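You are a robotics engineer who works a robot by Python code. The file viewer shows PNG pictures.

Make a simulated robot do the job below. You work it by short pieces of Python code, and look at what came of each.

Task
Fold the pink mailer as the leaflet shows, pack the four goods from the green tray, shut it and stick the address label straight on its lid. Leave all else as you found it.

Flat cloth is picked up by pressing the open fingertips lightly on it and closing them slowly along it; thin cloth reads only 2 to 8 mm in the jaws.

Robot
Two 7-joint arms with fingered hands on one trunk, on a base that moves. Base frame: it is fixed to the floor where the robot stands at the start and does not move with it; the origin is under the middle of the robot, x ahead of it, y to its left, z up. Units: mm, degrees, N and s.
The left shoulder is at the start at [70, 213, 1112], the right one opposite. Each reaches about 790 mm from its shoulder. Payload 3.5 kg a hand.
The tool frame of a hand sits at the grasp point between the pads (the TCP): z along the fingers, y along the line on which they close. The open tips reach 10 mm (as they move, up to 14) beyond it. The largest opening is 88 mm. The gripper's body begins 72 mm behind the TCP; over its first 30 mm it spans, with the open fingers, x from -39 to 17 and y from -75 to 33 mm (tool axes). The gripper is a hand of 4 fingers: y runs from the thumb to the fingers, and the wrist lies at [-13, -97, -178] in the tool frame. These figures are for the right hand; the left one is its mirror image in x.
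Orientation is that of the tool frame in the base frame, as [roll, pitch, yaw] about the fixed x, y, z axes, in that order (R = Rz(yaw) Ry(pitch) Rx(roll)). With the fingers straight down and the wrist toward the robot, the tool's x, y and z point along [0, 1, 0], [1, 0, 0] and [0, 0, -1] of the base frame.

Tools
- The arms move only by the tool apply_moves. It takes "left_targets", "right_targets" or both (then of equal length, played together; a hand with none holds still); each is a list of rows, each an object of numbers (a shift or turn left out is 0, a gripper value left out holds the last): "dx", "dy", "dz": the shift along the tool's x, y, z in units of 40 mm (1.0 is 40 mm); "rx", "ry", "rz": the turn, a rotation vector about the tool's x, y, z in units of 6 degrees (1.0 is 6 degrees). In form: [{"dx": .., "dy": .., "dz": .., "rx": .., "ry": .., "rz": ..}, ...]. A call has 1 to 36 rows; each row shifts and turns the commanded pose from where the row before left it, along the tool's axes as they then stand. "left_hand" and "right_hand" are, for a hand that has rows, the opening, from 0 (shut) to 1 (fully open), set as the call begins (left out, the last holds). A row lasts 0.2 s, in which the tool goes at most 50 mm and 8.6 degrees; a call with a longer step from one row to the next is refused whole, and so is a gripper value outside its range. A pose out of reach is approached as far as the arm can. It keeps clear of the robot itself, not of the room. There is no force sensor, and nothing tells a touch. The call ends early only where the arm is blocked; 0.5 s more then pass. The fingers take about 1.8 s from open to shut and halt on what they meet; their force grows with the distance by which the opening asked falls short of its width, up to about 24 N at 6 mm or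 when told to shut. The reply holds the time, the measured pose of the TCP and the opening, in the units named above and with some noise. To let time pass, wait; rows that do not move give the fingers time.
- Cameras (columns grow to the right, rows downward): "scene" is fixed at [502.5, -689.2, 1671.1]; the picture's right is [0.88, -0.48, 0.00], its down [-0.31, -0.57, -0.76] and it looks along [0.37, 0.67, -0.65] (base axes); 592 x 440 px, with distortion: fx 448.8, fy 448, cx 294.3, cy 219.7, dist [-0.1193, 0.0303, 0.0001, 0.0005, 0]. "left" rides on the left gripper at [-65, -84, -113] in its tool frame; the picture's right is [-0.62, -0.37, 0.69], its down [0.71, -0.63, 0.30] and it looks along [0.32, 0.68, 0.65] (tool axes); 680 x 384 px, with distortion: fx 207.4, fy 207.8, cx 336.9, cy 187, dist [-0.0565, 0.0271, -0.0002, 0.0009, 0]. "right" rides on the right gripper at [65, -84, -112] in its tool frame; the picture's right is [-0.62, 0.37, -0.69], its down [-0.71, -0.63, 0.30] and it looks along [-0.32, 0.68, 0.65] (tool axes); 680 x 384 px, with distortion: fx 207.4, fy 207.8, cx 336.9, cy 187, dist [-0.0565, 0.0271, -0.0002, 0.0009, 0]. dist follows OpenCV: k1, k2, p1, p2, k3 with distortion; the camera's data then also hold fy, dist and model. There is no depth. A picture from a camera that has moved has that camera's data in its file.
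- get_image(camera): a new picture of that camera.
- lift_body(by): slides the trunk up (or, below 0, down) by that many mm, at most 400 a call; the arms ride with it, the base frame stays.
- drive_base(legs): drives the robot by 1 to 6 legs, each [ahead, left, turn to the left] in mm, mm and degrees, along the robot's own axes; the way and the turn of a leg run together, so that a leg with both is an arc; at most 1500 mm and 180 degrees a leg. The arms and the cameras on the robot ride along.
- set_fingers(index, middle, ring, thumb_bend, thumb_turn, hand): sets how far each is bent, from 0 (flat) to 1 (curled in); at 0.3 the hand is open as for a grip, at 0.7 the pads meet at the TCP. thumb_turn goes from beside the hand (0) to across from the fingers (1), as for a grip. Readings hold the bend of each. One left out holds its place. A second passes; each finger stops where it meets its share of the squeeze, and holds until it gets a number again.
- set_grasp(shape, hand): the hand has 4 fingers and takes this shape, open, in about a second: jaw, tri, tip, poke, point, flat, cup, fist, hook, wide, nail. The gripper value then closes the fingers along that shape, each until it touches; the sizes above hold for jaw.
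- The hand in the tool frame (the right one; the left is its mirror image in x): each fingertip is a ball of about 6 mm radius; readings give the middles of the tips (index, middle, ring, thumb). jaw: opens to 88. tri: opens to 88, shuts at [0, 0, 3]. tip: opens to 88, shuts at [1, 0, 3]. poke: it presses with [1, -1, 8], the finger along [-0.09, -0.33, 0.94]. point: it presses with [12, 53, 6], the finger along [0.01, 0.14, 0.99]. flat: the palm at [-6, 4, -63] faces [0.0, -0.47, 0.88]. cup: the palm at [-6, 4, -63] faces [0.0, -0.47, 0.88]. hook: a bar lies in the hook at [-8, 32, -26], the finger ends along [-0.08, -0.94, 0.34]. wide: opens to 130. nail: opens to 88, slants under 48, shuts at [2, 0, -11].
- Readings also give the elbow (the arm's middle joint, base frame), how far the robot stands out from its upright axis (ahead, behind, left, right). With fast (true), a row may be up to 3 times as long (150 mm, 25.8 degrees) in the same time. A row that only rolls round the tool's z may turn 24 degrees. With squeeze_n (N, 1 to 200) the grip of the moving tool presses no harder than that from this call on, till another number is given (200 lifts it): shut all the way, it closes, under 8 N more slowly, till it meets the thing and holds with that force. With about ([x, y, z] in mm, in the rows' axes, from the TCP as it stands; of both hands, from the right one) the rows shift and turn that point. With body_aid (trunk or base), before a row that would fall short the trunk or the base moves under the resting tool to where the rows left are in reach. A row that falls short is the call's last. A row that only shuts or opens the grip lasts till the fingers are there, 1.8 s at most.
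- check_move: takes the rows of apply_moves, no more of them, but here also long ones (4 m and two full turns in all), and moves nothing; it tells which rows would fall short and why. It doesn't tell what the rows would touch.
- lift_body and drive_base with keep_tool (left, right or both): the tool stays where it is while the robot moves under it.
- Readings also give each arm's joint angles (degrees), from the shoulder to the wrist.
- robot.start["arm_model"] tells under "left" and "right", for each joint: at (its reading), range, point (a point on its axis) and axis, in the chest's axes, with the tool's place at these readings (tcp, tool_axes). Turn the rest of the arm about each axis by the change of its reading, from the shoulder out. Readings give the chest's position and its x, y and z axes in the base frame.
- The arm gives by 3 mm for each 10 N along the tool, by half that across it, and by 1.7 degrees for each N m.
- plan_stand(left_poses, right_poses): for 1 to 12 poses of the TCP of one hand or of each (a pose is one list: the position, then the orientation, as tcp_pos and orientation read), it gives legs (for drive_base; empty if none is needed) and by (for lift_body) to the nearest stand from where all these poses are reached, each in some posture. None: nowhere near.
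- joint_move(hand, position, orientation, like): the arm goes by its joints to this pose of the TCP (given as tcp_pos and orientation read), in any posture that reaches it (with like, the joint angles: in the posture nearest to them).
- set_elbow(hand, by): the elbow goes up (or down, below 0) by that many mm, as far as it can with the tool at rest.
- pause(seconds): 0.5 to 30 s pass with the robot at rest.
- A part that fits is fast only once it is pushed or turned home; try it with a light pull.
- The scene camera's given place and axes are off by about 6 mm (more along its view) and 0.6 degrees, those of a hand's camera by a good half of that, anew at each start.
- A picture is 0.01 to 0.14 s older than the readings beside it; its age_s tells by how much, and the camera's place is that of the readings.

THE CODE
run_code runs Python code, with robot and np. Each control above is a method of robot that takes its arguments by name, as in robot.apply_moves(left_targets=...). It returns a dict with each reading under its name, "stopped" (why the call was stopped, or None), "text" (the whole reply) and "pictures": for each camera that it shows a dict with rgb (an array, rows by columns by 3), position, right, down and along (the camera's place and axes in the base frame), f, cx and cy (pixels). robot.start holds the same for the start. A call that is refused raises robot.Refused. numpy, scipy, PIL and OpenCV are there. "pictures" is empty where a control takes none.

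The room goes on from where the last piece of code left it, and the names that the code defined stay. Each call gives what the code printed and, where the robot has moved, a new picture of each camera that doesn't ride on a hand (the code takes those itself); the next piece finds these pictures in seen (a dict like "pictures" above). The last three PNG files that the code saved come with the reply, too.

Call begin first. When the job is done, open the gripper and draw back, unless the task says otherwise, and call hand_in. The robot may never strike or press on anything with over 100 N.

Request:
begin()

```text
The code runs in /workdir/runs/start0.
time: 0.0
left_tcp_pos: [451.9, 276.3, 954.0]
left_orientation: [180.0, 0.1, 90.1]
left_finger_gap: 87.5
left_shape: jaw
left_bend: [0.3, 0.3, 0.3, 0.3, 0.97]
left_fingertips: [[-5.6, 49.5, 1.7], [8.3, 50.4, 3.2], [23.2, 50.5, -0.5], [0.5, -49.7, 1.8]]
left_joint angles: [160.0, 3.7, -18.6, 131.9, -13.7, 7.8, -15.3]
left_elbow: [194.2, 240.7, 1378.3]
right_tcp_pos: [453.1, -116.3, 980.4]
right_orientation: [-180.0, 0.0, 90.0]
right_finger_gap: 87.4
right_shape: jaw
right_bend: [0.3, 0.3, 0.3, 0.3, 0.97]
right_fingertips: [[4.8, 49.3, 2.6], [-9.5, 50.1, 3.4], [-23.8, 49.9, 0.1], [0.6, -49.9, 1.3]]
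right_joint angles: [161.7, 2.3, 24.9, 130.2, 21.5, 2.4, 14.0]
right_elbow: [186.5, -212.7, 1384.4]
trunk travel left (down, up): [-675.0, 165.0]
robot x, y, heading: [0.4, -0.5, -0.1]
stands out: [517.0, 265.0, 340.0, 278.0]
chest position: [1.7, -0.2, 1112.1]
chest axes: [[1.0, 0.0, -0.0025], [0.0, 1.0, -0.0005], [0.0025, 0.0005, 1.0]]
at 0 s; pictures: scene
```

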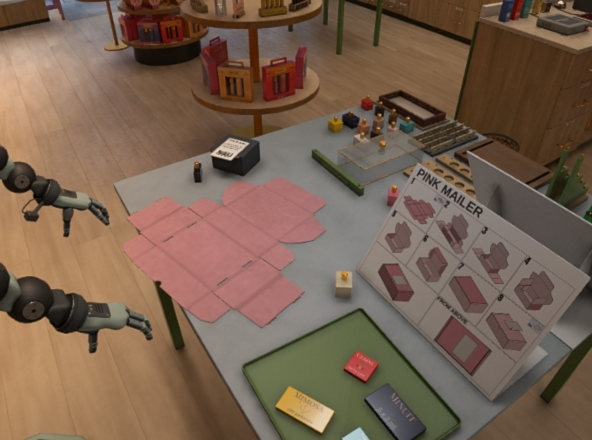

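```python
from PIL import Image
import cv2, json
print(robot.start.keys())
def save(p,name,s=1):
    im=Image.fromarray(p['rgb'])
    if s!=1: im=im.resize((int(im.width*s),int(im.height*s)),Image.LANCZOS)
    im.save(name)
P={}
for c in ['scene','left','right']:
    r=robot.get_image(camera=c)
    P[c]=r['pictures'][c]
    print({k:v for k,v in P[c].items() if k!='rgb'})
    save(P[c],c+'.png',2.5 if c=='scene' else 2)
print(robot.start['arm_model'])
print(r['text'])
```

```text
dict_keys(['stopped', 'text', 'time', 'left_tcp_pos', 'left_orientation', 'left_finger_gap', 'left_shape', 'left_bend', 'left_fingertips', 'left_joint angles', 'left_elbow', 'right_tcp_pos', 'right_orientation', 'right_finger_gap', 'right_shape', 'right_bend', 'right_fingertips', 'right_joint angles', 'right_elbow', 'trunk travel left (down, up)', 'robot x, y, heading', 'stands out', 'chest position', 'chest axes', 'pictures', 'arm_model'])
{'position': array([ 502.5, -689.2, 1671.1]), 'right': array([ 0.8765, -0.4814,  0.    ]), 'down': array([-0.3128, -0.5696, -0.7601]), 'along': array([ 0.3659,  0.6662, -0.6498]), 'f': 448.8, 'cx': 294.3, 'cy': 219.7, 'fy': 448.0, 'dist': array([-1.193e-01,  3.030e-02,  1.000e-04,  5.000e-04,  0.000e+00]), 'model': 'radial', 'age_s': 0.081}
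{'position': array([ 366.7,  212.6, 1068.1]), 'right': array([-0.3689, -0.6198, -0.6926]), 'down': array([-0.6306,  0.7143, -0.3033]), 'along': array([ 0.6827,  0.3249, -0.6545]), 'f': 207.4, 'cx': 336.9, 'cy': 187.0, 'fy': 207.8, 'dist': array([-0.0565,  0.0271, -0.0002,  0.0009,  0.    ]), 'model': 'radial', 'age_s': 0.097}
{'position': array([ 369.8,  -51.1, 1092.6]), 'right': array([ 0.3686, -0.6198,  0.6928]), 'down': array([-0.6303, -0.7144, -0.3039]), 'along': array([ 0.6833, -0.3246, -0.654 ]), 'f': 207.4, 'cx': 336.9, 'cy': 187.0, 'fy': 207.8, 'dist': array([-0.0565,  0.0271, -0.0002,  0.0009,  0.    ]), 'model': 'radial', 'age_s': 0.093}
{'left': {'at': [159.99, 3.69, -18.63, 131.91, -13.71, 7.8, -15.26], 'range': [[-66.0, 170.0], [-23.0, 147.0], [-147.0, 147.0], [2.0, 144.0], [-84.0, 84.0], [-115.0, 115.0], [-172.0, 172.0]], 'point': [[67.3, 144.9, 0.4], [67.3, 212.4, 0.4], [97.3, 218.0, 83.5], [192.9, 240.5, 267.5], [312.9, 291.1, 85.9], [348.7, 288.6, 23.2], [382.0, 288.6, -20.6]], 'axis': [[0.0, -1.0, -0.0005], [-0.9405, -0.0002, 0.3398], [-0.3391, -0.064, -0.9386], [-0.3211, 0.9456, 0.0516], [0.843, 0.2606, 0.4705], [0.2097, -0.9648, 0.1587], [-0.6051, -0.0005, 0.7961]], 'slides': [False, False, False, False, False, False, False], 'tcp': [446.3, 276.1, -154.3], 'tool_axes': [[-0.0002, 1.0, 0.0005], [1.0, 0.0002, 0.0041], [0.0041, 0.0005, -1.0]]}, 'right': {'at': [161.71, 2.26, 24.88, 130.2, 21.49, 2.43, 13.96], 'range': [[-66.0, 170.0], [-23.0, 147.0], [-147.0, 147.0], [2.0, 144.0], [-84.0, 84.0], [-115.0, 115.0], [-172.0, 172.0]], 'point': [[67.3, -145.9, 0.3], [67.3, -213.4, 0.2], [94.8, -217.0, 84.3], [184.2, -213.0, 272.7], [309.5, -129.2, 107.7], [350.8, -129.8, 48.4], [384.1, -129.8, 4.6]], 'axis': [[0.0, -1.0, -0.0005], [0.9502, 0.0002, -0.3115], [0.3113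, -0.0399, 0.9495], [-0.3886, 0.9064, 0.1655], [-0.7975, -0.241, -0.5531], [0.1926, -0.9705, 0.1451], [0.6051, 0.0011, -0.7962]], 'slides': [False, False, False, False, False, False, False], 'tcp': [448.4, -117.0, -129.0], 'tool_axes': [[-0.0006, 1.0, 0.0009], [1.0, 0.0006, 0.0041], [0.0041, 0.0009, -1.0]]}}
taken
at 0 s; pictures: scene.png, left.png, right.png
```

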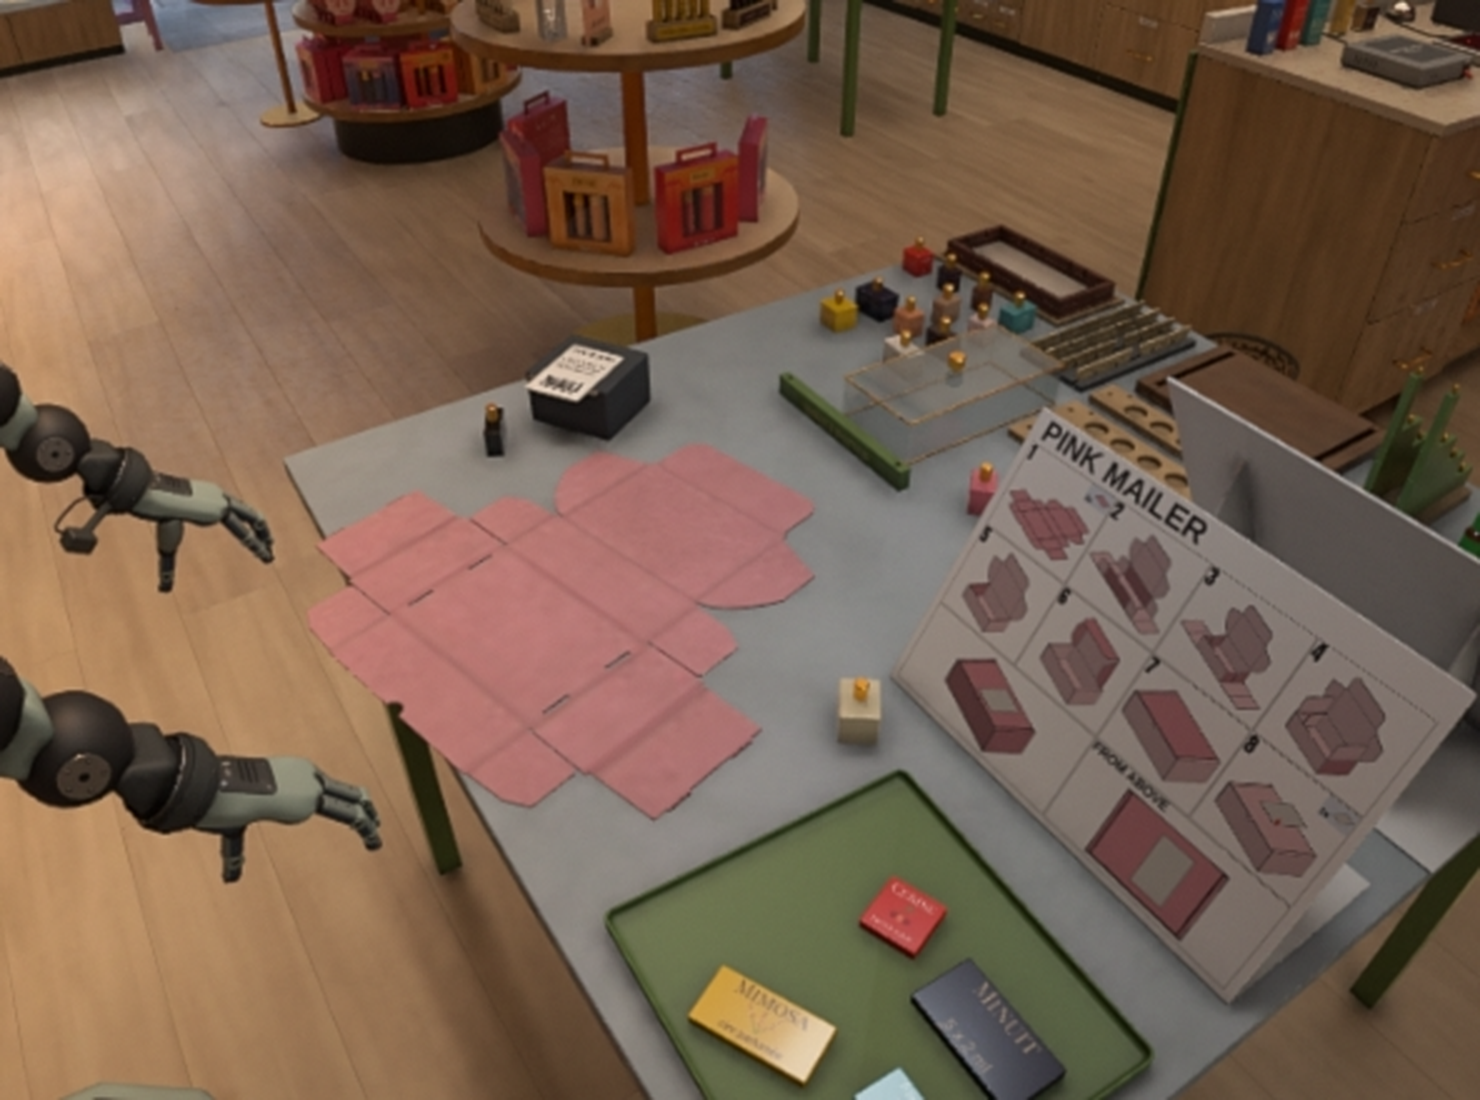

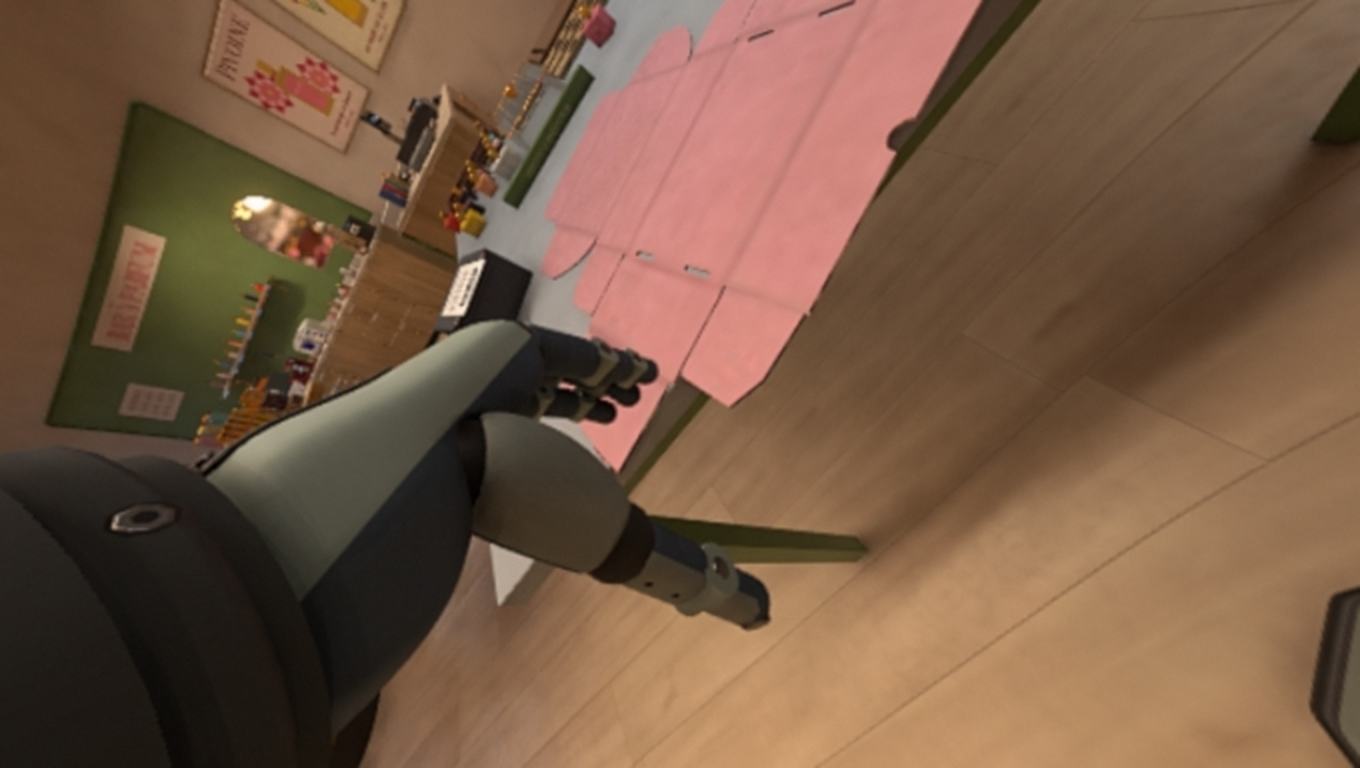

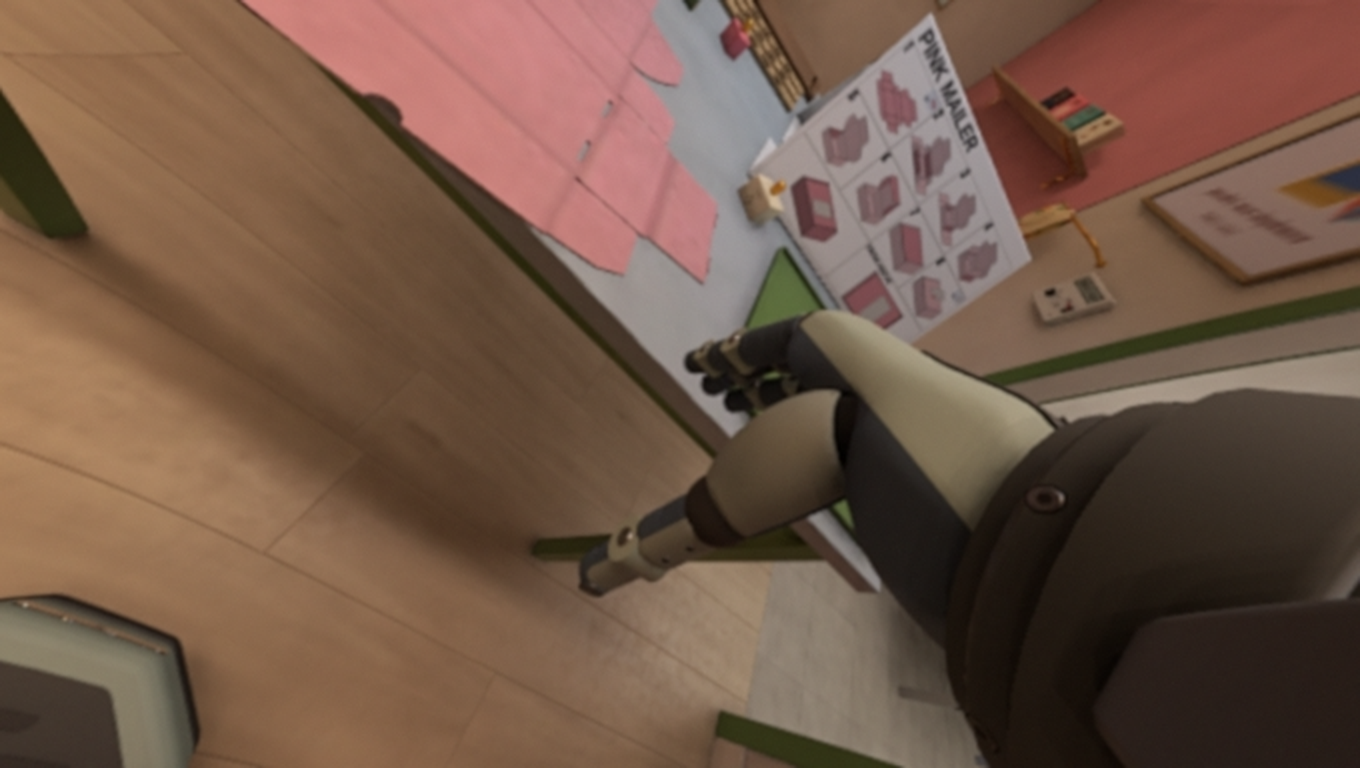

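```python
from scipy.spatial.transform import Rotation as Rot
from scipy.optimize import least_squares
np.set_printoptions(precision=1,suppress=True)
def Kmat(p): return np.array([[p['f'],0,p['cx']],[0,p.get('fy',p['f']),p['cy']],[0,0,1.]])
def Rc(p): return np.array([p['right'],p['down'],p['along']]).T
def ray(p,uv):
    n=cv2.undistortPointsIter(np.array([[uv]],float),Kmat(p),np.array(p['dist'],float),None,None,(3,50,1e-9))[0,0]
    d=Rc(p)@np.array([n[0],n[1],1.]); return np.array(p['position'],float),d/np.linalg.norm(d)
def onz(p,uv,z):
    o,d=ray(p,uv); return o+d*(z-o[2])/d[2]
def onplane(p,uv,p0,n):
    o,d=ray(p,uv); n=np.array(n,float); return o+d*((np.array(p0)-o)@n)/(d@n)
def proj(p,X):
    X=np.atleast_2d(np.array(X,float)); c=(X-p['position'])@Rc(p)
    uv,_=cv2.projectPoints(c,np.zeros(3),np.zeros(3),Kmat(p),np.array(p['dist'],float))
    return uv[:,0].squeeze()
def tri(*obs):
    A=np.zeros((3,3));b=np.zeros(3);rs=[]
    for p,uv in obs:
        o,d=ray(p,uv);M=np.eye(3)-np.outer(d,d);A+=M;b+=M@o;rs.append((o,M))
    X=np.linalg.solve(A,b)
    return X,[round(float(np.linalg.norm(M@(X-o))),1) for o,M in rs]
def crop(p,box,name,s=6,grid=20):
    x0,y0,x1,y1=box
    im=cv2.resize(p['rgb'][y0:y1,x0:x1],None,fx=s,fy=s,interpolation=cv2.INTER_CUBIC)
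    if grid:
        for x in range((x0//grid+1)*grid,x1,grid):
            X=int((x-x0+.5)*s); cv2.line(im,(X,0),(X,10),(255,255,0),1); cv2.putText(im,str(x),(X-12,22),0,.4,(255,255,0),1)
        for y in range((y0//grid+1)*grid,y1,grid):
            Y=int((y-y0+.5)*s); cv2.line(im,(0,Y),(10,Y),(255,255,0),1); cv2.putText(im,str(y),(12,Y+4),0,.4,(255,255,0),1)
    Image.fromarray(im).save(name)
def ortho(p,z,xr,yr,res,name=None,grid=50):
    # top view: up = +x, left = +y
    xs=np.arange(xr[1],xr[0],-res); ys=np.arange(yr[1],yr[0],-res)
    Y,X=np.meshgrid(ys,xs); Pn=np.stack([X.ravel(),Y.ravel(),np.full(X.size,z)],1)
    c=(Pn-p['position'])@Rc(p); ok=c[:,2]>10
    xn=c[:,0]/c[:,2];yn=c[:,1]/c[:,2];r2=xn*xn+yn*yn;k1,k2,p1,p2,k3=p['dist']
    f=1+k1*r2+k2*r2*r2
    u=p['f']*(xn*f+2*p1*xn*yn+p2*(r2+2*xn*xn))+p['cx'];v=p['fy']*(yn*f+p1*(r2+2*yn*yn)+2*p2*xn*yn)+p['cy']
    u[~ok]=-9
    im=cv2.remap(p['rgb'],u.reshape(X.shape).astype('f'),v.reshape(X.shape).astype('f'),cv2.INTER_CUBIC)
    if grid:
        ov=im.copy()
        for x in range(int(np.ceil(xr[0]/grid))*grid,int(xr[1]),grid):
            r=int(round((xr[1]-x)/res)); cv2.line(ov,(0,r),(im.shape[1],r),(255,255,0),1); cv2.putText(im,str(x),(2,r-2),0,.45,(255,255,0),1);cv2.putText(ov,str(x),(2,r-2),0,.45,(255,255,0),1)
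        for y in range(int(np.ceil(yr[0]/grid))*grid,int(yr[1]),grid):
            r=int(round((yr[1]-y)/res)); cv2.line(ov,(r,0),(r,im.shape[0]),(255,255,0),1); cv2.putText(im,str(y),(r+2,12),0,.45,(255,255,0),1);cv2.putText(ov,str(y),(r+2,12),0,.45,(255,255,0),1)
        im=cv2.addWeighted(ov,.3,im,.7,0)
    if name: Image.fromarray(im).save(name)
    return im
S=P['scene'];L=P['left'];R=P['right']
print(tri((S,(395/2.5,706/2.5)),(L,(900/2,133/2)),(R,(385/2,105/2))))
print(tri((S,(530/2.5,806/2.5)),(R,(624/2,274/2))))
print(tri((S,(655/2.5,818/2.5)),(R,(702/2,282/2))))
print(tri((S,(617/2.5,660/2.5)),(R,(608/2,109/2)),(L,(761/2,35/2))))
print(tri((S,(556/2.5,704/2.5)),(R,(585/2,150/2)),(L,(836/2,8/2))))
print(tri((S,(420/2.5,598/2.5)),(L,(697/2,270/2))))
print(tri((S,(480/2.5,563/2.5)),(L,(645/2,256/2))))
crop(S,(350,155,592,410),'a.png',6)
crop(S,(110,125,340,335),'b.png',6)
```

```text
(array([567.4,  98.9, 860.9]), [9.9, 7.7, 7.9])
(array([632.1, -79.3, 868.5]), [3.8, 3.8])
(array([ 724.1, -140.6,  864.4]), [3.3, 3.3])
(array([780.7,  52.8, 862.9]), [8.5, 8.3, 10.5])
(array([705.1,  27.2, 862.6]), [8.8, 7.2, 9.6])
(array([629.2, 243.9, 861.8]), [8.5, 8.5])
(array([705.2, 270.4, 861.1]), [9.6, 9.6])
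at 0 s; pictures: a.png, b.png
```

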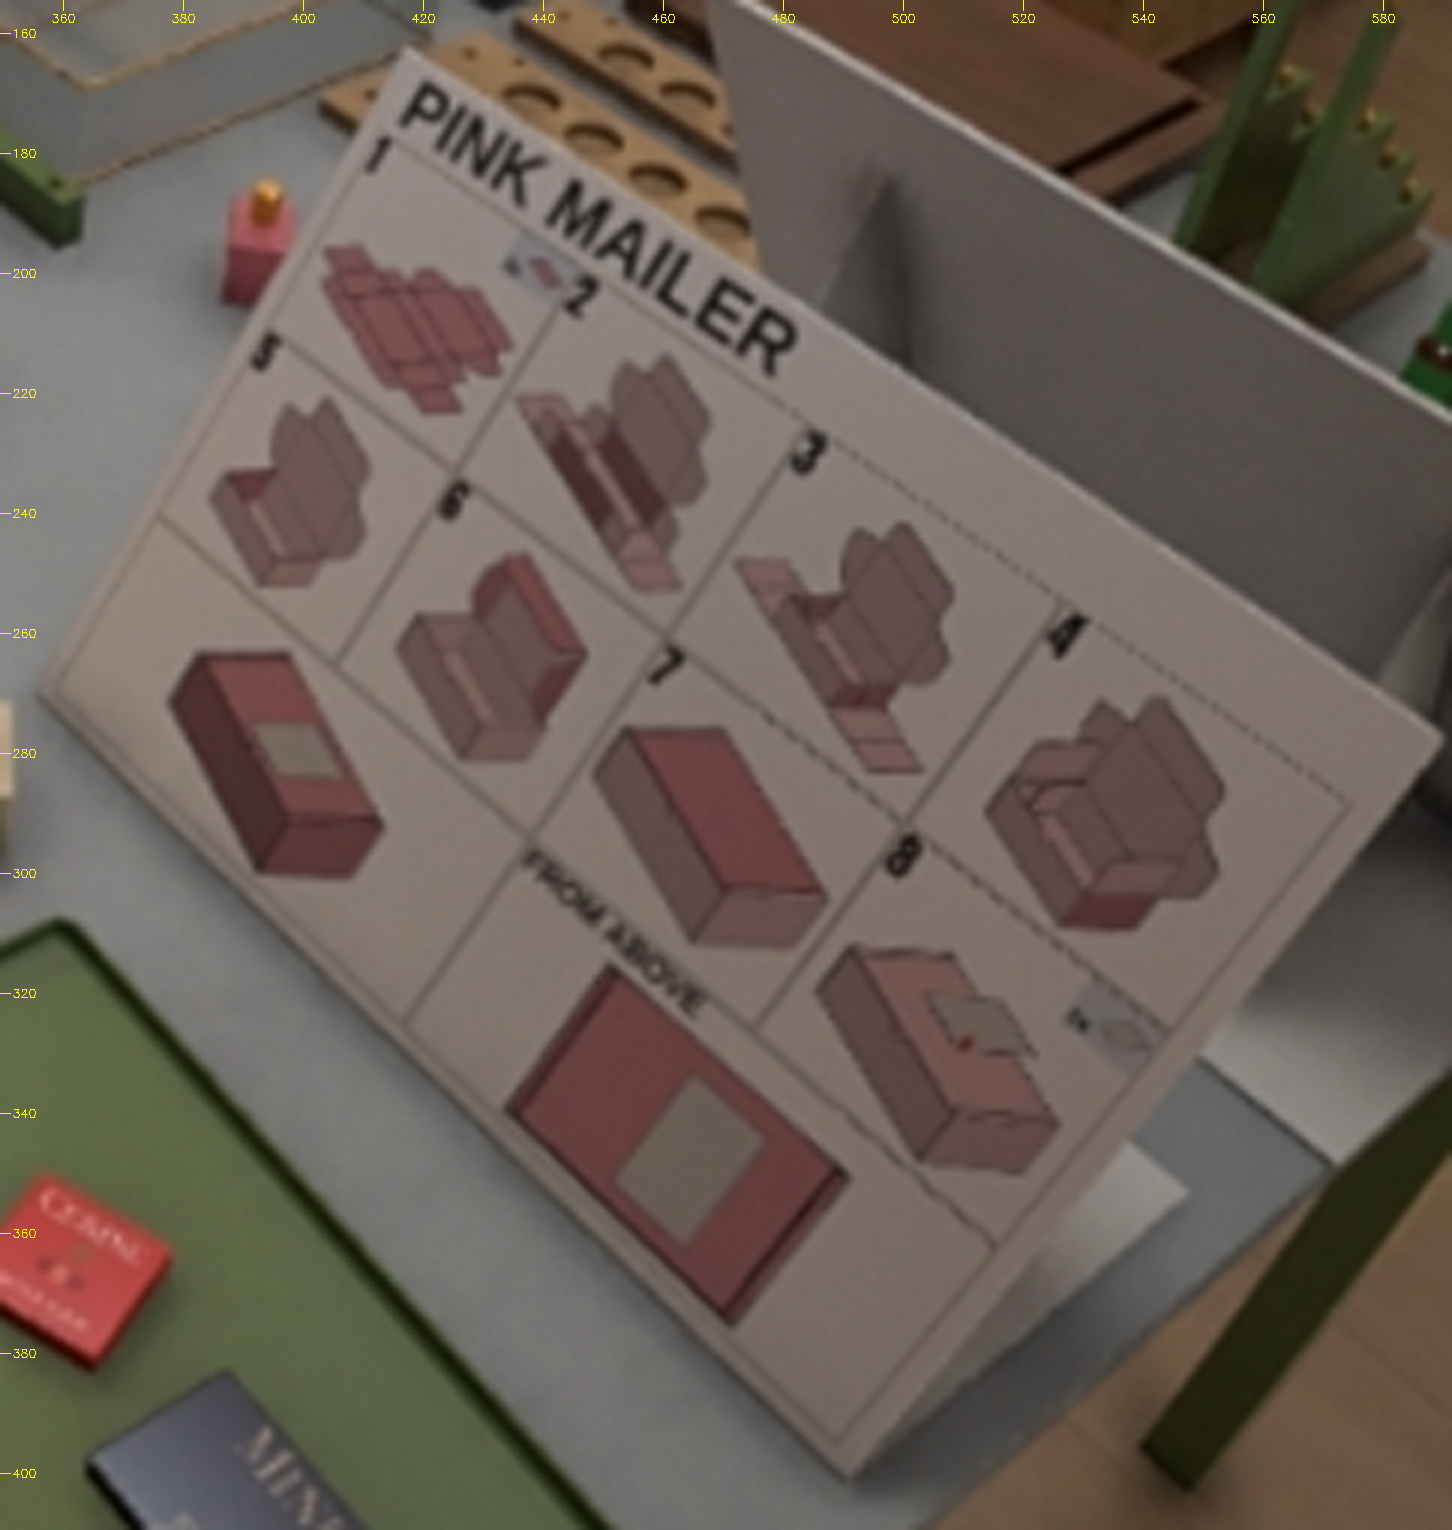

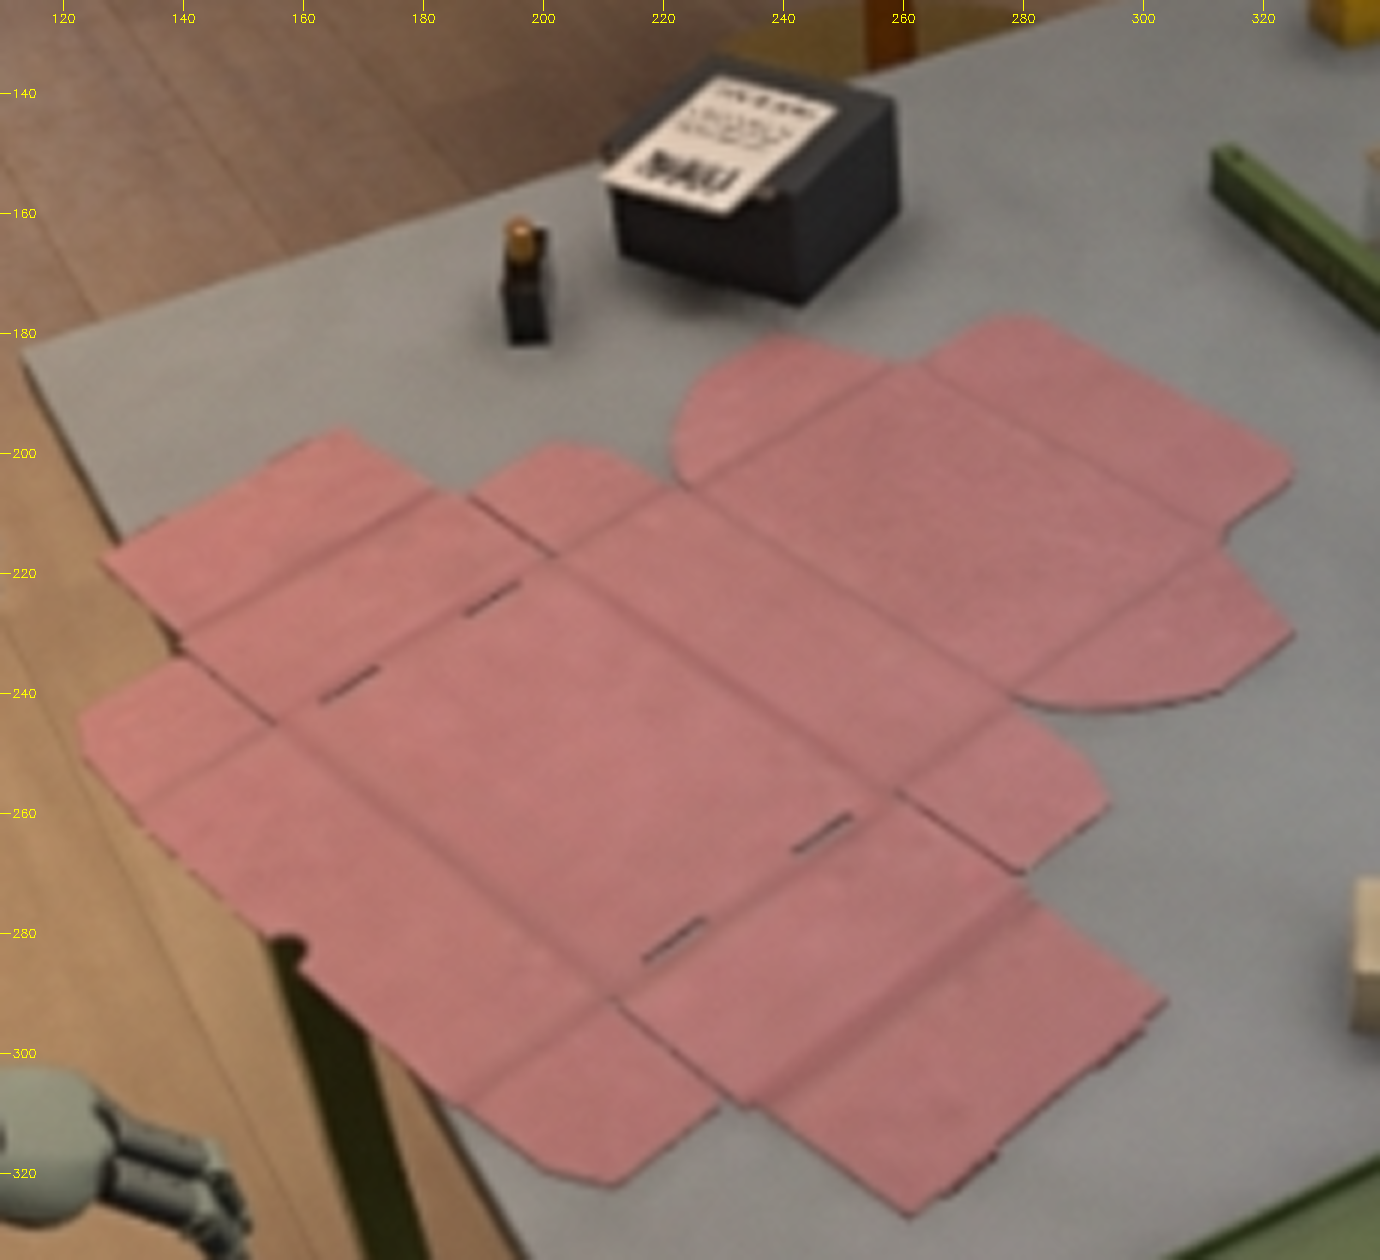

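```python
print(tri((L,(900/2,133/2)),(R,(385/2,105/2))))
print(tri((R,(608/2,109/2)),(L,(761/2,35/2))))
print(tri((R,(585/2,150/2)),(L,(836/2,8/2))))
ortho(S,860,(450,1350),(-650,750),1.0,'a.png')
ortho(L,860,(450,1150),(-300,650),0.8,'b.png')
ortho(R,860,(450,1150),(-600,350),0.8,'c.png')
```

```text
(array([581.9, 100.3, 851.5]), [0.7, 0.7])
(array([812.5,  52. , 850.3]), [1.2, 1.2])
(array([728.8,  25.3, 851.9]), [0.8, 0.8])
at 0 s; pictures: a.png, b.png, c.png
```

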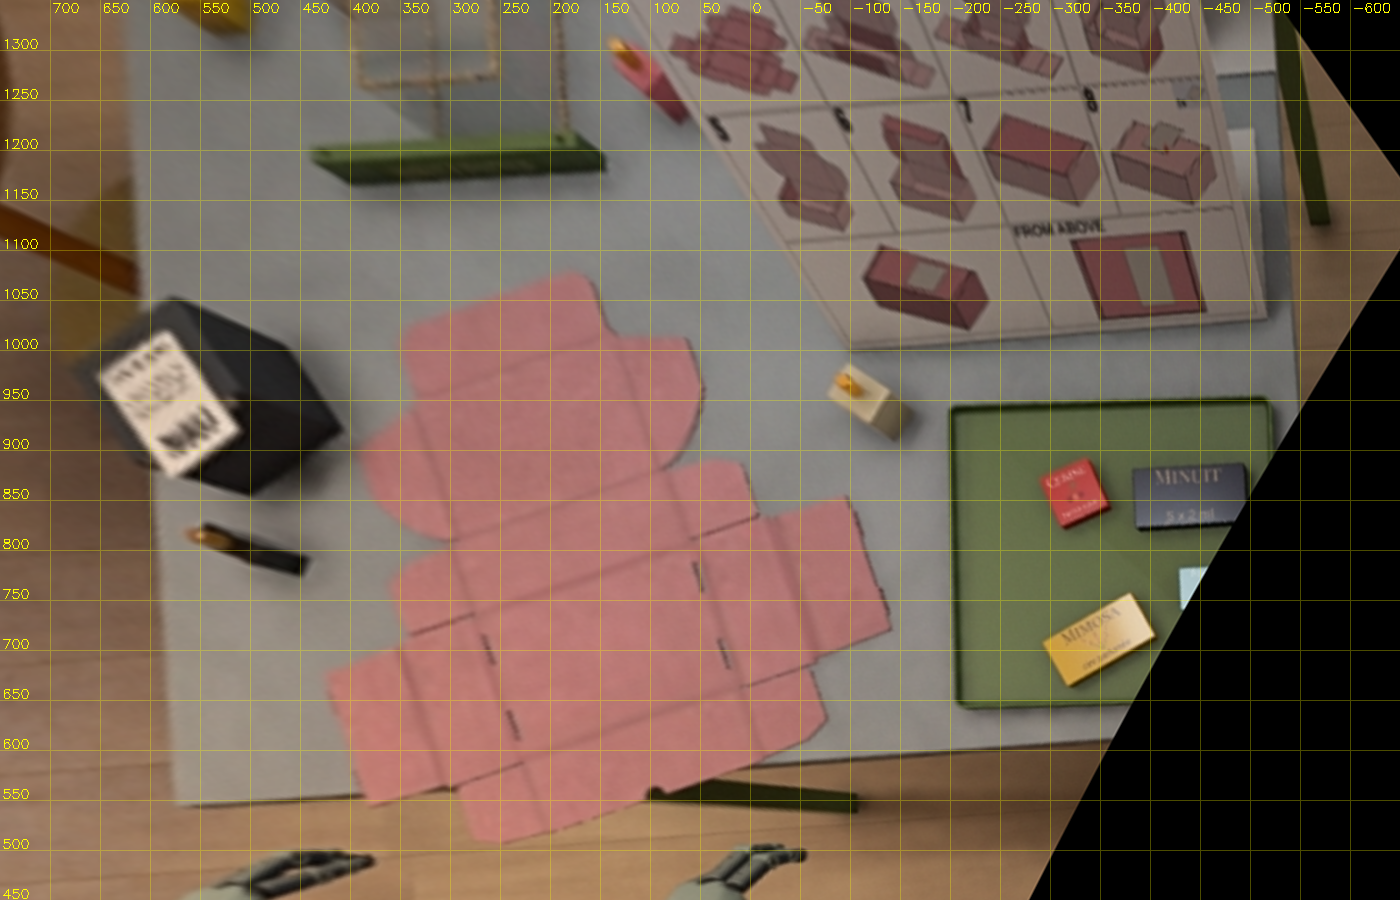

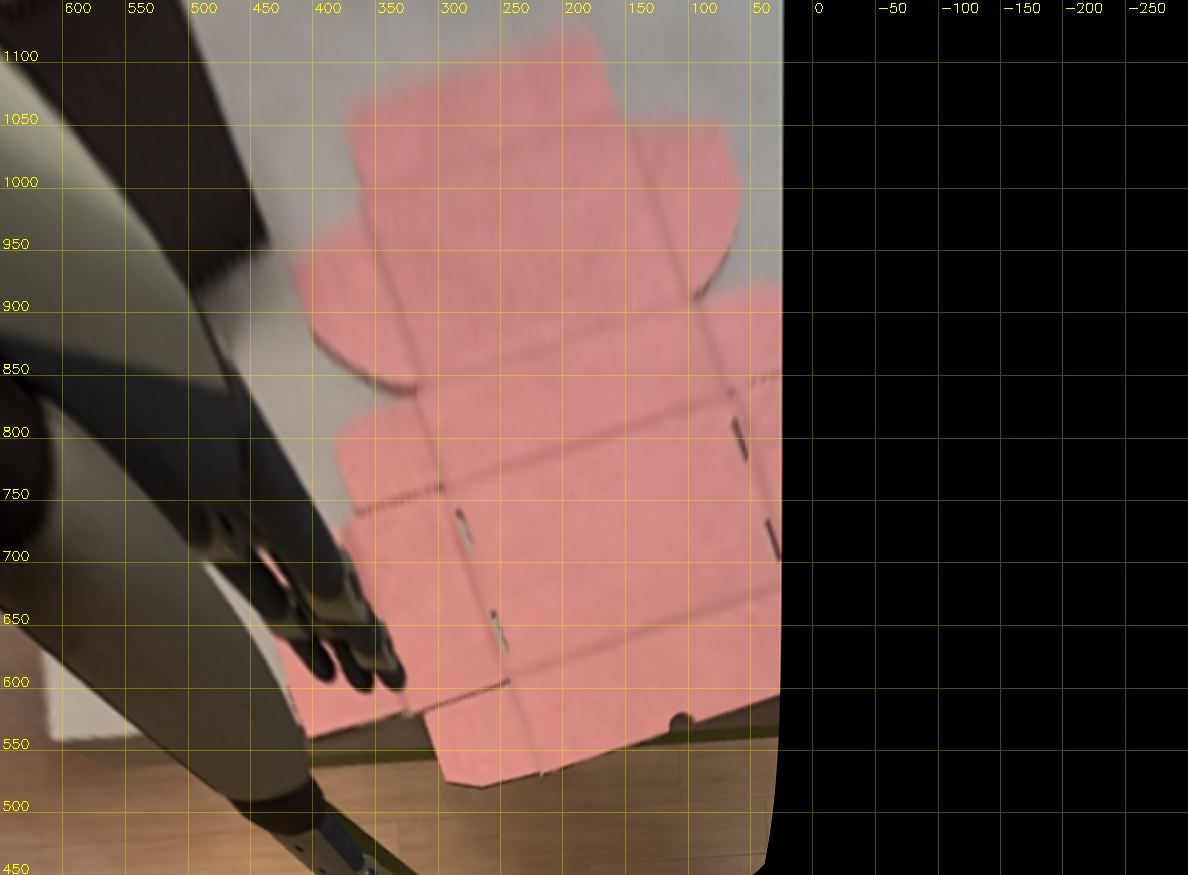

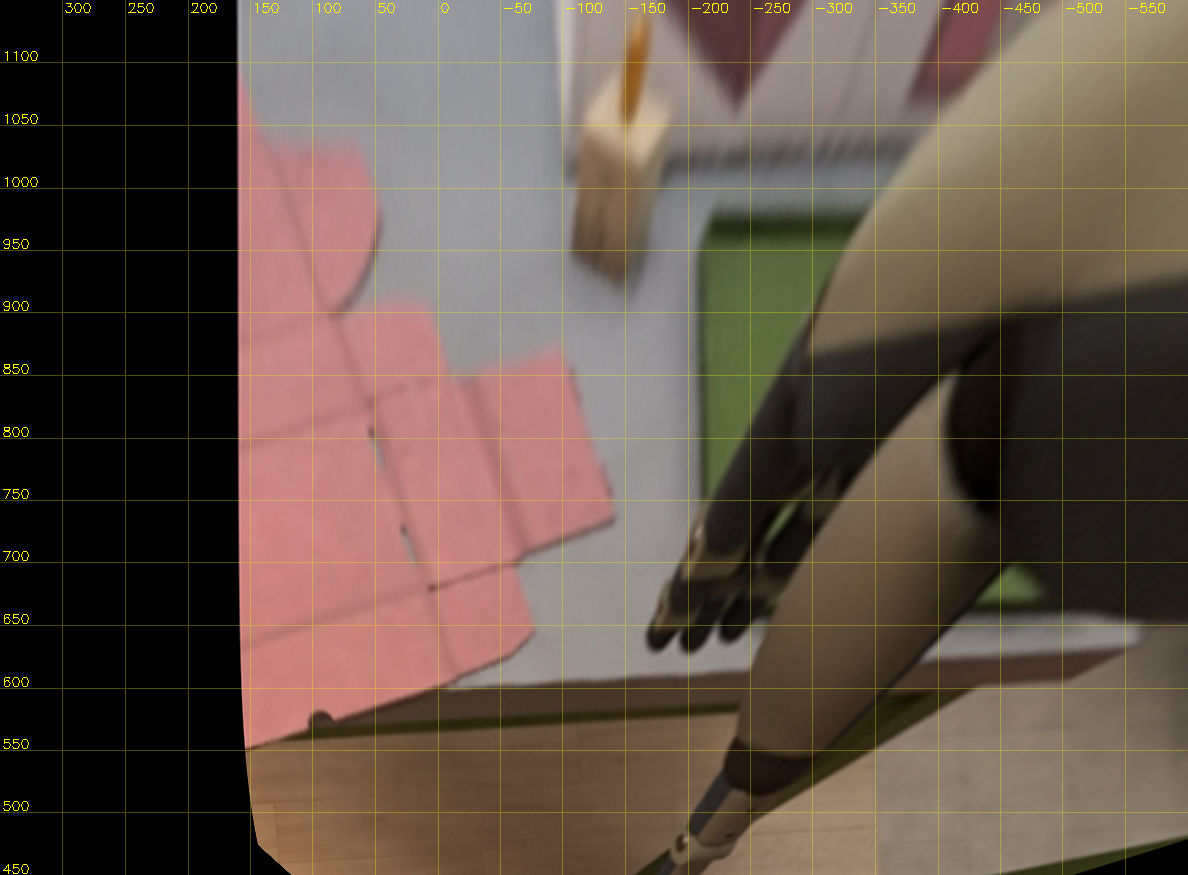

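```python
ST={'r':robot.start}
def Rm(o): return Rot.from_euler('xyz',o,degrees=True).as_matrix()
def eul(R): return Rot.from_matrix(R).as_euler('xyz',degrees=True)
def rv(ax,deg):
    ax=np.array(ax,float); return Rot.from_rotvec(ax/np.linalg.norm(ax)*np.radians(deg)).as_matrix()
def RZ(d): return rv([0,0,1],d)
def RX(d): return rv([1,0,0],d)
def RY(d): return rv([0,1,0],d)
DOWN=np.array([[0,1,0],[1,0,0],[0,0,-1.]]).T
def meas(h,r=None):
    r=r or ST['r']; return np.array(r[h+'_tcp_pos'],float),Rm(r[h+'_orientation'])
CMD={h:meas(h) for h in ('left','right')}
def sync(hs=('left','right')):
    for h in hs: CMD[h]=meas(h)
def upd(r):
    if 'left_tcp_pos' in r: ST['r']=r
    if r.get('stopped'): print('STOPPED:',r['stopped'])
    return r
def err(h):
    p,R=meas(h); return p-CMD[h][0], np.degrees(Rot.from_matrix(R@CMD[h][1].T).as_rotvec())
def nsteps(a,b,v,w):
    return max(1,int(np.ceil(max(np.linalg.norm(b[0]-a[0])/v,np.degrees(Rot.from_matrix(a[1].T@b[1]).magnitude())/w)-1e-6)))
def interp(a,b,n):
    w=Rot.from_matrix(a[1].T@b[1]).as_rotvec()
    return [(a[0]+(b[0]-a[0])*k/n,a[1]@Rot.from_rotvec(w*k/n).as_matrix()) for k in range(1,n+1)]
def torows(a,poses):
    rows=[]
    for b in poses:
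        d=a[1].T@(b[0]-a[0])/40; w=np.degrees(Rot.from_matrix(a[1].T@b[1]).as_rotvec())/6
        rows.append(dict(dx=float(d[0]),dy=float(d[1]),dz=float(d[2]),rx=float(w[0]),ry=float(w[1]),rz=float(w[2]))); a=b
    return rows
def aslist(x):
    if x is None: return None
    if isinstance(x,tuple): x=[x]
    return [(np.array(p,float),np.array(R,float)) for p,R in x]
def dense(left,right,v,w,start=None):
    W={h:aslist(x) for h,x in (('left',left),('right',right)) if x is not None}
    n=max(len(x) for x in W.values())
    for h in W: W[h]=W[h]+[W[h][-1]]*(n-len(W[h]))
    cur={h:(start or CMD)[h] for h in W}; out={h:[] for h in W}
    for i in range(n):
        k=max(nsteps(cur[h],W[h][i],v,w) for h in W)
        for h in W: out[h]+=interp(cur[h],W[h][i],k); cur[h]=W[h][i]
    return out
def move(left=None,right=None,v=30,w=7,lh=None,rh=None,sq=None,quiet=False,**kw):
    out=dense(left,right,v,w); N=len(next(iter(out.values())))
    for i in range(0,N,36):
        a=dict(kw)
        for h in out: a[h+'_targets']=torows(CMD[h],out[h][i:i+36])
        if lh is not None and 'left' in out: a['left_hand']=lh
        if rh is not None and 'right' in out: a['right_hand']=rh
        if sq is not None: a['squeeze_n']=sq
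        r=upd(robot.apply_moves(**a))
        for h in out: CMD[h]=out[h][i:i+36][-1]
        if r.get('stopped'):
            print(r['text'][:600]); sync(list(out)); raise RuntimeError('stopped')
    if not quiet:
        for h in out: print(h,meas(h)[0],'err',*err(h),'gap',r[h+'_finger_gap'])
    return r
def check(left=None,right=None,v=45,w=8):
    W={h:aslist(x) for h,x in (('left',left),('right',right)) if x is not None}
    a={h+'_targets':torows(CMD[h],W[h]) for h in W}
    r=robot.check_move(**a); return r['text']
def pic(c):
    r=robot.get_image(camera=c); p=r['pictures'][c]; p['cam']=c
    if c!='scene': p['tool']=meas(c)
    return p
r=move(left=([450,276,1080],DOWN),right=([450,-150,1080],DOWN))
print(r['text'])
print(r['pictures'].keys())
```

```text
left [ 446.9  275.7 1082.7] err [-3.1 -0.3  2.7] [-0.1  0.1  0.1] gap 87.5
right [ 449.1 -149.8 1081.5] err [-0.9  0.2  1.5] [ 0.   0.1 -0. ] gap 87.4
time: 2.1
left_tcp_pos: [446.9, 275.7, 1082.7]
left_orientation: [-179.9, 0.1, 90.1]
left_finger_gap: 87.5
left_shape: jaw
left_bend: [0.3, 0.3, 0.3, 0.3, 0.97]
left_fingertips: [[-5.6, 49.5, 1.7], [8.3, 50.4, 3.2], [23.2, 50.5, -0.5], [0.5, -49.7, 1.8]]
left_joint angles: [170.2, -16.9, -36.6, 123.9, -38.3, -16.4, -4.6]
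left_elbow: [142.9, 145.2, 1389.8]
right_tcp_pos: [449.1, -149.8, 1081.5]
right_orientation: [-179.9, 0.0, 90.0]
right_finger_gap: 87.4
right_shape: jaw
right_bend: [0.3, 0.3, 0.3, 0.3, 0.97]
right_fingertips: [[4.8, 49.3, 2.6], [-9.5, 50.1, 3.4], [-23.8, 49.9, 0.1], [0.6, -49.9, 1.3]]
right_joint angles: [170.0, 21.6, 35.0, 124.7, 40.3, -15.2, 0.0]
right_elbow: [144.6, -305.8, 1382.7]
left joints allow a turn about the tool's z of: [100.0, 0.0]
right joints allow a turn about the tool's z of: [90.0, -240.0]
trunk travel left (down, up): [-675.0, 165.0]
robot x, y, heading: [0.4, -0.5, -0.1]
stands out: [513.0, 265.0, 327.0, 377.0]
chest position: [3.0, 0.3, 1112.8]
chest axes: [[1.0, 0.0, -0.0021], [0.0, 1.0, 0.0], [0.0021, 0.0, 1.0]]
dict_keys([])
at 2 s; pictures: scene
```

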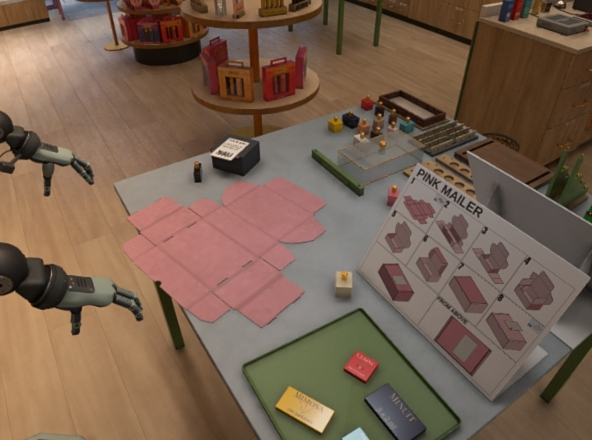

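```python
AM=robot.start['arm_model']
def fk(h,q,full=False):
    m=AM[h]; R=np.eye(3); t=np.zeros(3); pts=[];axs=[]
    for i in range(7):
        p=np.array(m['point'][i]); a=np.array(m['axis'][i])
        pts.append(R@p+t); axs.append(R@a)
        Ri=rv(a,q[i]-m['at'][i]); t=R@(p-Ri@p)+t; R=R@Ri
    P_=R@np.array(m['tcp'])+t; RR=R@np.array(m['tool_axes']).T
    return (P_,RR,np.array(pts),np.array(axs)) if full else (P_,RR)
def chest(r=None):
    r=r or ST['r']; return np.array(r['chest position']),np.array(r['chest axes']).T
for h in ('left','right'):
    c,C=chest(); p,Rr=fk(h,ST['r'][h+'_joint angles']); print(C@p+c,meas(h)[0],eul(C@Rr))
r=upd(robot.lift_body(by=140,keep_tool='both'))
print(r['text'])
```

```text
[ 445.1  275.5 1084.5] [ 446.9  275.7 1082.7] [179.9  -0.   90. ]
[ 447.3 -149.7 1082.3] [ 449.1 -149.8 1081.5] [180.   -0.   90.1]
time: 4.8
left_tcp_pos: [446.8, 275.6, 1082.5]
left_orientation: [-179.9, 0.1, 90.1]
left_finger_gap: 87.5
left_shape: jaw
left_bend: [0.3, 0.3, 0.3, 0.3, 0.97]
left_fingertips: [[-5.6, 49.5, 1.7], [8.3, 50.4, 3.2], [23.2, 50.5, -0.5], [0.5, -49.7, 1.8]]
left_joint angles: [150.4, -12.0, -33.2, 132.7, -35.8, 11.8, -12.4]
left_elbow: [233.5, 167.1, 1496.7]
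right_tcp_pos: [449.5, -149.6, 1080.3]
right_orientation: [-179.9, 0.0, 90.0]
right_finger_gap: 87.4
right_shape: jaw
right_bend: [0.3, 0.3, 0.3, 0.3, 0.97]
right_fingertips: [[4.8, 49.3, 2.6], [-9.5, 50.1, 3.4], [-23.8, 49.9, 0.1], [0.6, -49.9, 1.3]]
right_joint angles: [149.9, 18.0, 31.0, 133.6, 36.5, 13.5, 6.7]
right_elbow: [231.9, -290.2, 1488.5]
trunk travel left (down, up): [-815.0, 25.0]
robot x, y, heading: [0.4, -0.5, -0.1]
stands out: [513.0, 265.0, 336.0, 359.0]
chest position: [3.4, -0.2, 1250.7]
chest axes: [[1.0, 0.0, -0.0027], [0.0, 1.0, 0.0], [0.0027, 0.0, 1.0]]
at 5 s; pictures: scene
```

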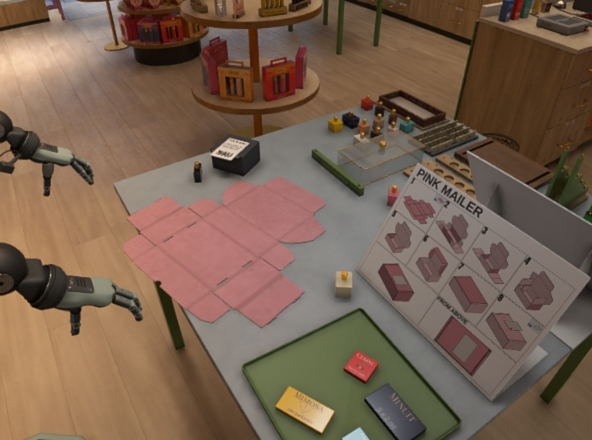

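```python
def ik(h,p,R,q0=None,ch=None,tries=1,wq=0.02):
    c,C=ch or chest(); pl=C.T@(np.array(p)-c); Rl=C.T@R
    rg=np.array(AM[h]['range']); lo=rg[:,0]+1;hi=rg[:,1]-1
    q0=np.clip(np.array(q0 if q0 is not None else ST['r'][h+'_joint angles'],float),lo+.01,hi-.01)
    best=None;rng=np.random.default_rng(0)
    for t in range(tries):
        s=q0 if t==0 else rng.uniform(lo,hi)
        def f(q):
            a,b=fk(h,q); return np.r_[a-pl,3*np.degrees(Rot.from_matrix(Rl.T@b).as_rotvec()),wq*(q-q0)]
        o=least_squares(f,s,bounds=(lo,hi),max_nfev=60)
        e=np.linalg.norm(o.fun[:6])
        if best is None or o.cost<best[2]: best=(o.x,e,o.cost)
    return best[0],best[1]
r=upd(robot.drive_base(legs=[[130,0,0]])); print(r['text']); sync()
VIEWS=[]
def snap(c,name=None,s=2):
    p=pic(c); VIEWS.append(p)
    if name: save(p,name,s)
    return p
r=move(left=([650,300,1020],DOWN),right=([680,-60,1020],DOWN))
print(r['text'])
a=snap('left','a.png');b=snap('right','b.png')
```

```text
time: 6.9
left_tcp_pos: [576.6, 275.3, 1080.6]
left_orientation: [-179.8, 0.0, 90.0]
left_finger_gap: 87.5
left_shape: jaw
left_bend: [0.3, 0.3, 0.3, 0.3, 0.97]
left_fingertips: [[-5.6, 49.5, 1.7], [8.3, 50.4, 3.2], [23.2, 50.5, -0.5], [0.5, -49.7, 1.8]]
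left_joint angles: [150.4, -12.0, -33.2, 132.7, -35.8, 11.8, -12.4]
left_elbow: [363.1, 169.1, 1494.6]
right_tcp_pos: [577.9, -149.5, 1079.6]
right_orientation: [-179.8, 0.1, 90.0]
right_finger_gap: 87.4
right_shape: jaw
right_bend: [0.3, 0.3, 0.3, 0.3, 0.97]
right_fingertips: [[4.8, 49.3, 2.6], [-9.5, 50.1, 3.4], [-23.8, 49.9, 0.1], [0.6, -49.9, 1.3]]
right_joint angles: [150.1, 18.1, 31.1, 133.6, 36.5, 13.4, 6.7]
right_elbow: [363.9, -291.8, 1486.3]
trunk travel left (down, up): [-815.0, 25.0]
robot x, y, heading: [128.5, -2.2, -0.0]
stands out: [513.0, 265.0, 336.0, 359.0]
chest position: [134.4, 0.1, 1252.0]
chest axes: [[1.0, 0.0, -0.0035], [0.0, 1.0, 0.0], [0.0035, 0.0, 1.0]]
left [ 650.3  302.9 1021.4] err [0.3 2.9 1.4] [-0.2  0.2 -0. ] gap 87.5
right [ 679.9  -59.3 1020.7] err [-0.1  0.7  0.7] [-0.2  0.3 -0. ] gap 87.4
time: 8.3
left_tcp_pos: [650.3, 302.9, 1021.4]
left_orientation: [-179.8, 0.2, 90.0]
left_finger_gap: 87.5
left_shape: jaw
left_bend: [0.3, 0.3, 0.3, 0.3, 0.97]
left_fingertips: [[-5.6, 49.5, 1.7], [8.3, 50.4, 3.2], [23.2, 50.5, -0.5], [0.5, -49.7, 1.8]]
left_joint angles: [133.7, -5.0, -30.5, 113.6, -31.9, 13.6, -7.3]
left_elbow: [428.6, 202.3, 1438.9]
right_tcp_pos: [679.9, -59.3, 1020.7]
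right_orientation: [-179.7, 0.2, 90.0]
right_finger_gap: 87.4
right_shape: jaw
right_bend: [0.3, 0.3, 0.3, 0.3, 0.97]
right_fingertips: [[4.8, 49.3, 2.6], [-9.5, 50.1, 3.4], [-23.8, 49.9, 0.1], [0.6, -49.9, 1.3]]
right_joint angles: [129.1, 0.2, 34.4, 102.6, 34.8, 8.3, 6.9]
right_elbow: [440.1, -197.0, 1419.9]
left joints allow a turn about the tool's z of: [100.0, -30.0]
right joints allow a turn about the tool's z of: [60.0, -150.0]
trunk travel left (down, up): [-815.0, 25.0]
robot x, y, heading: [128.4, -2.2, -0.0]
stands out: [615.0, 265.0, 360.0, 275.0]
chest position: [135.1, 1.8, 1250.8]
chest axes: [[1.0, 0.0, -0.0047], [0.0, 1.0, -0.0014], [0.0047, 0.0014, 1.0]]
at 8 s; pictures: scene, a.png, b.png
```

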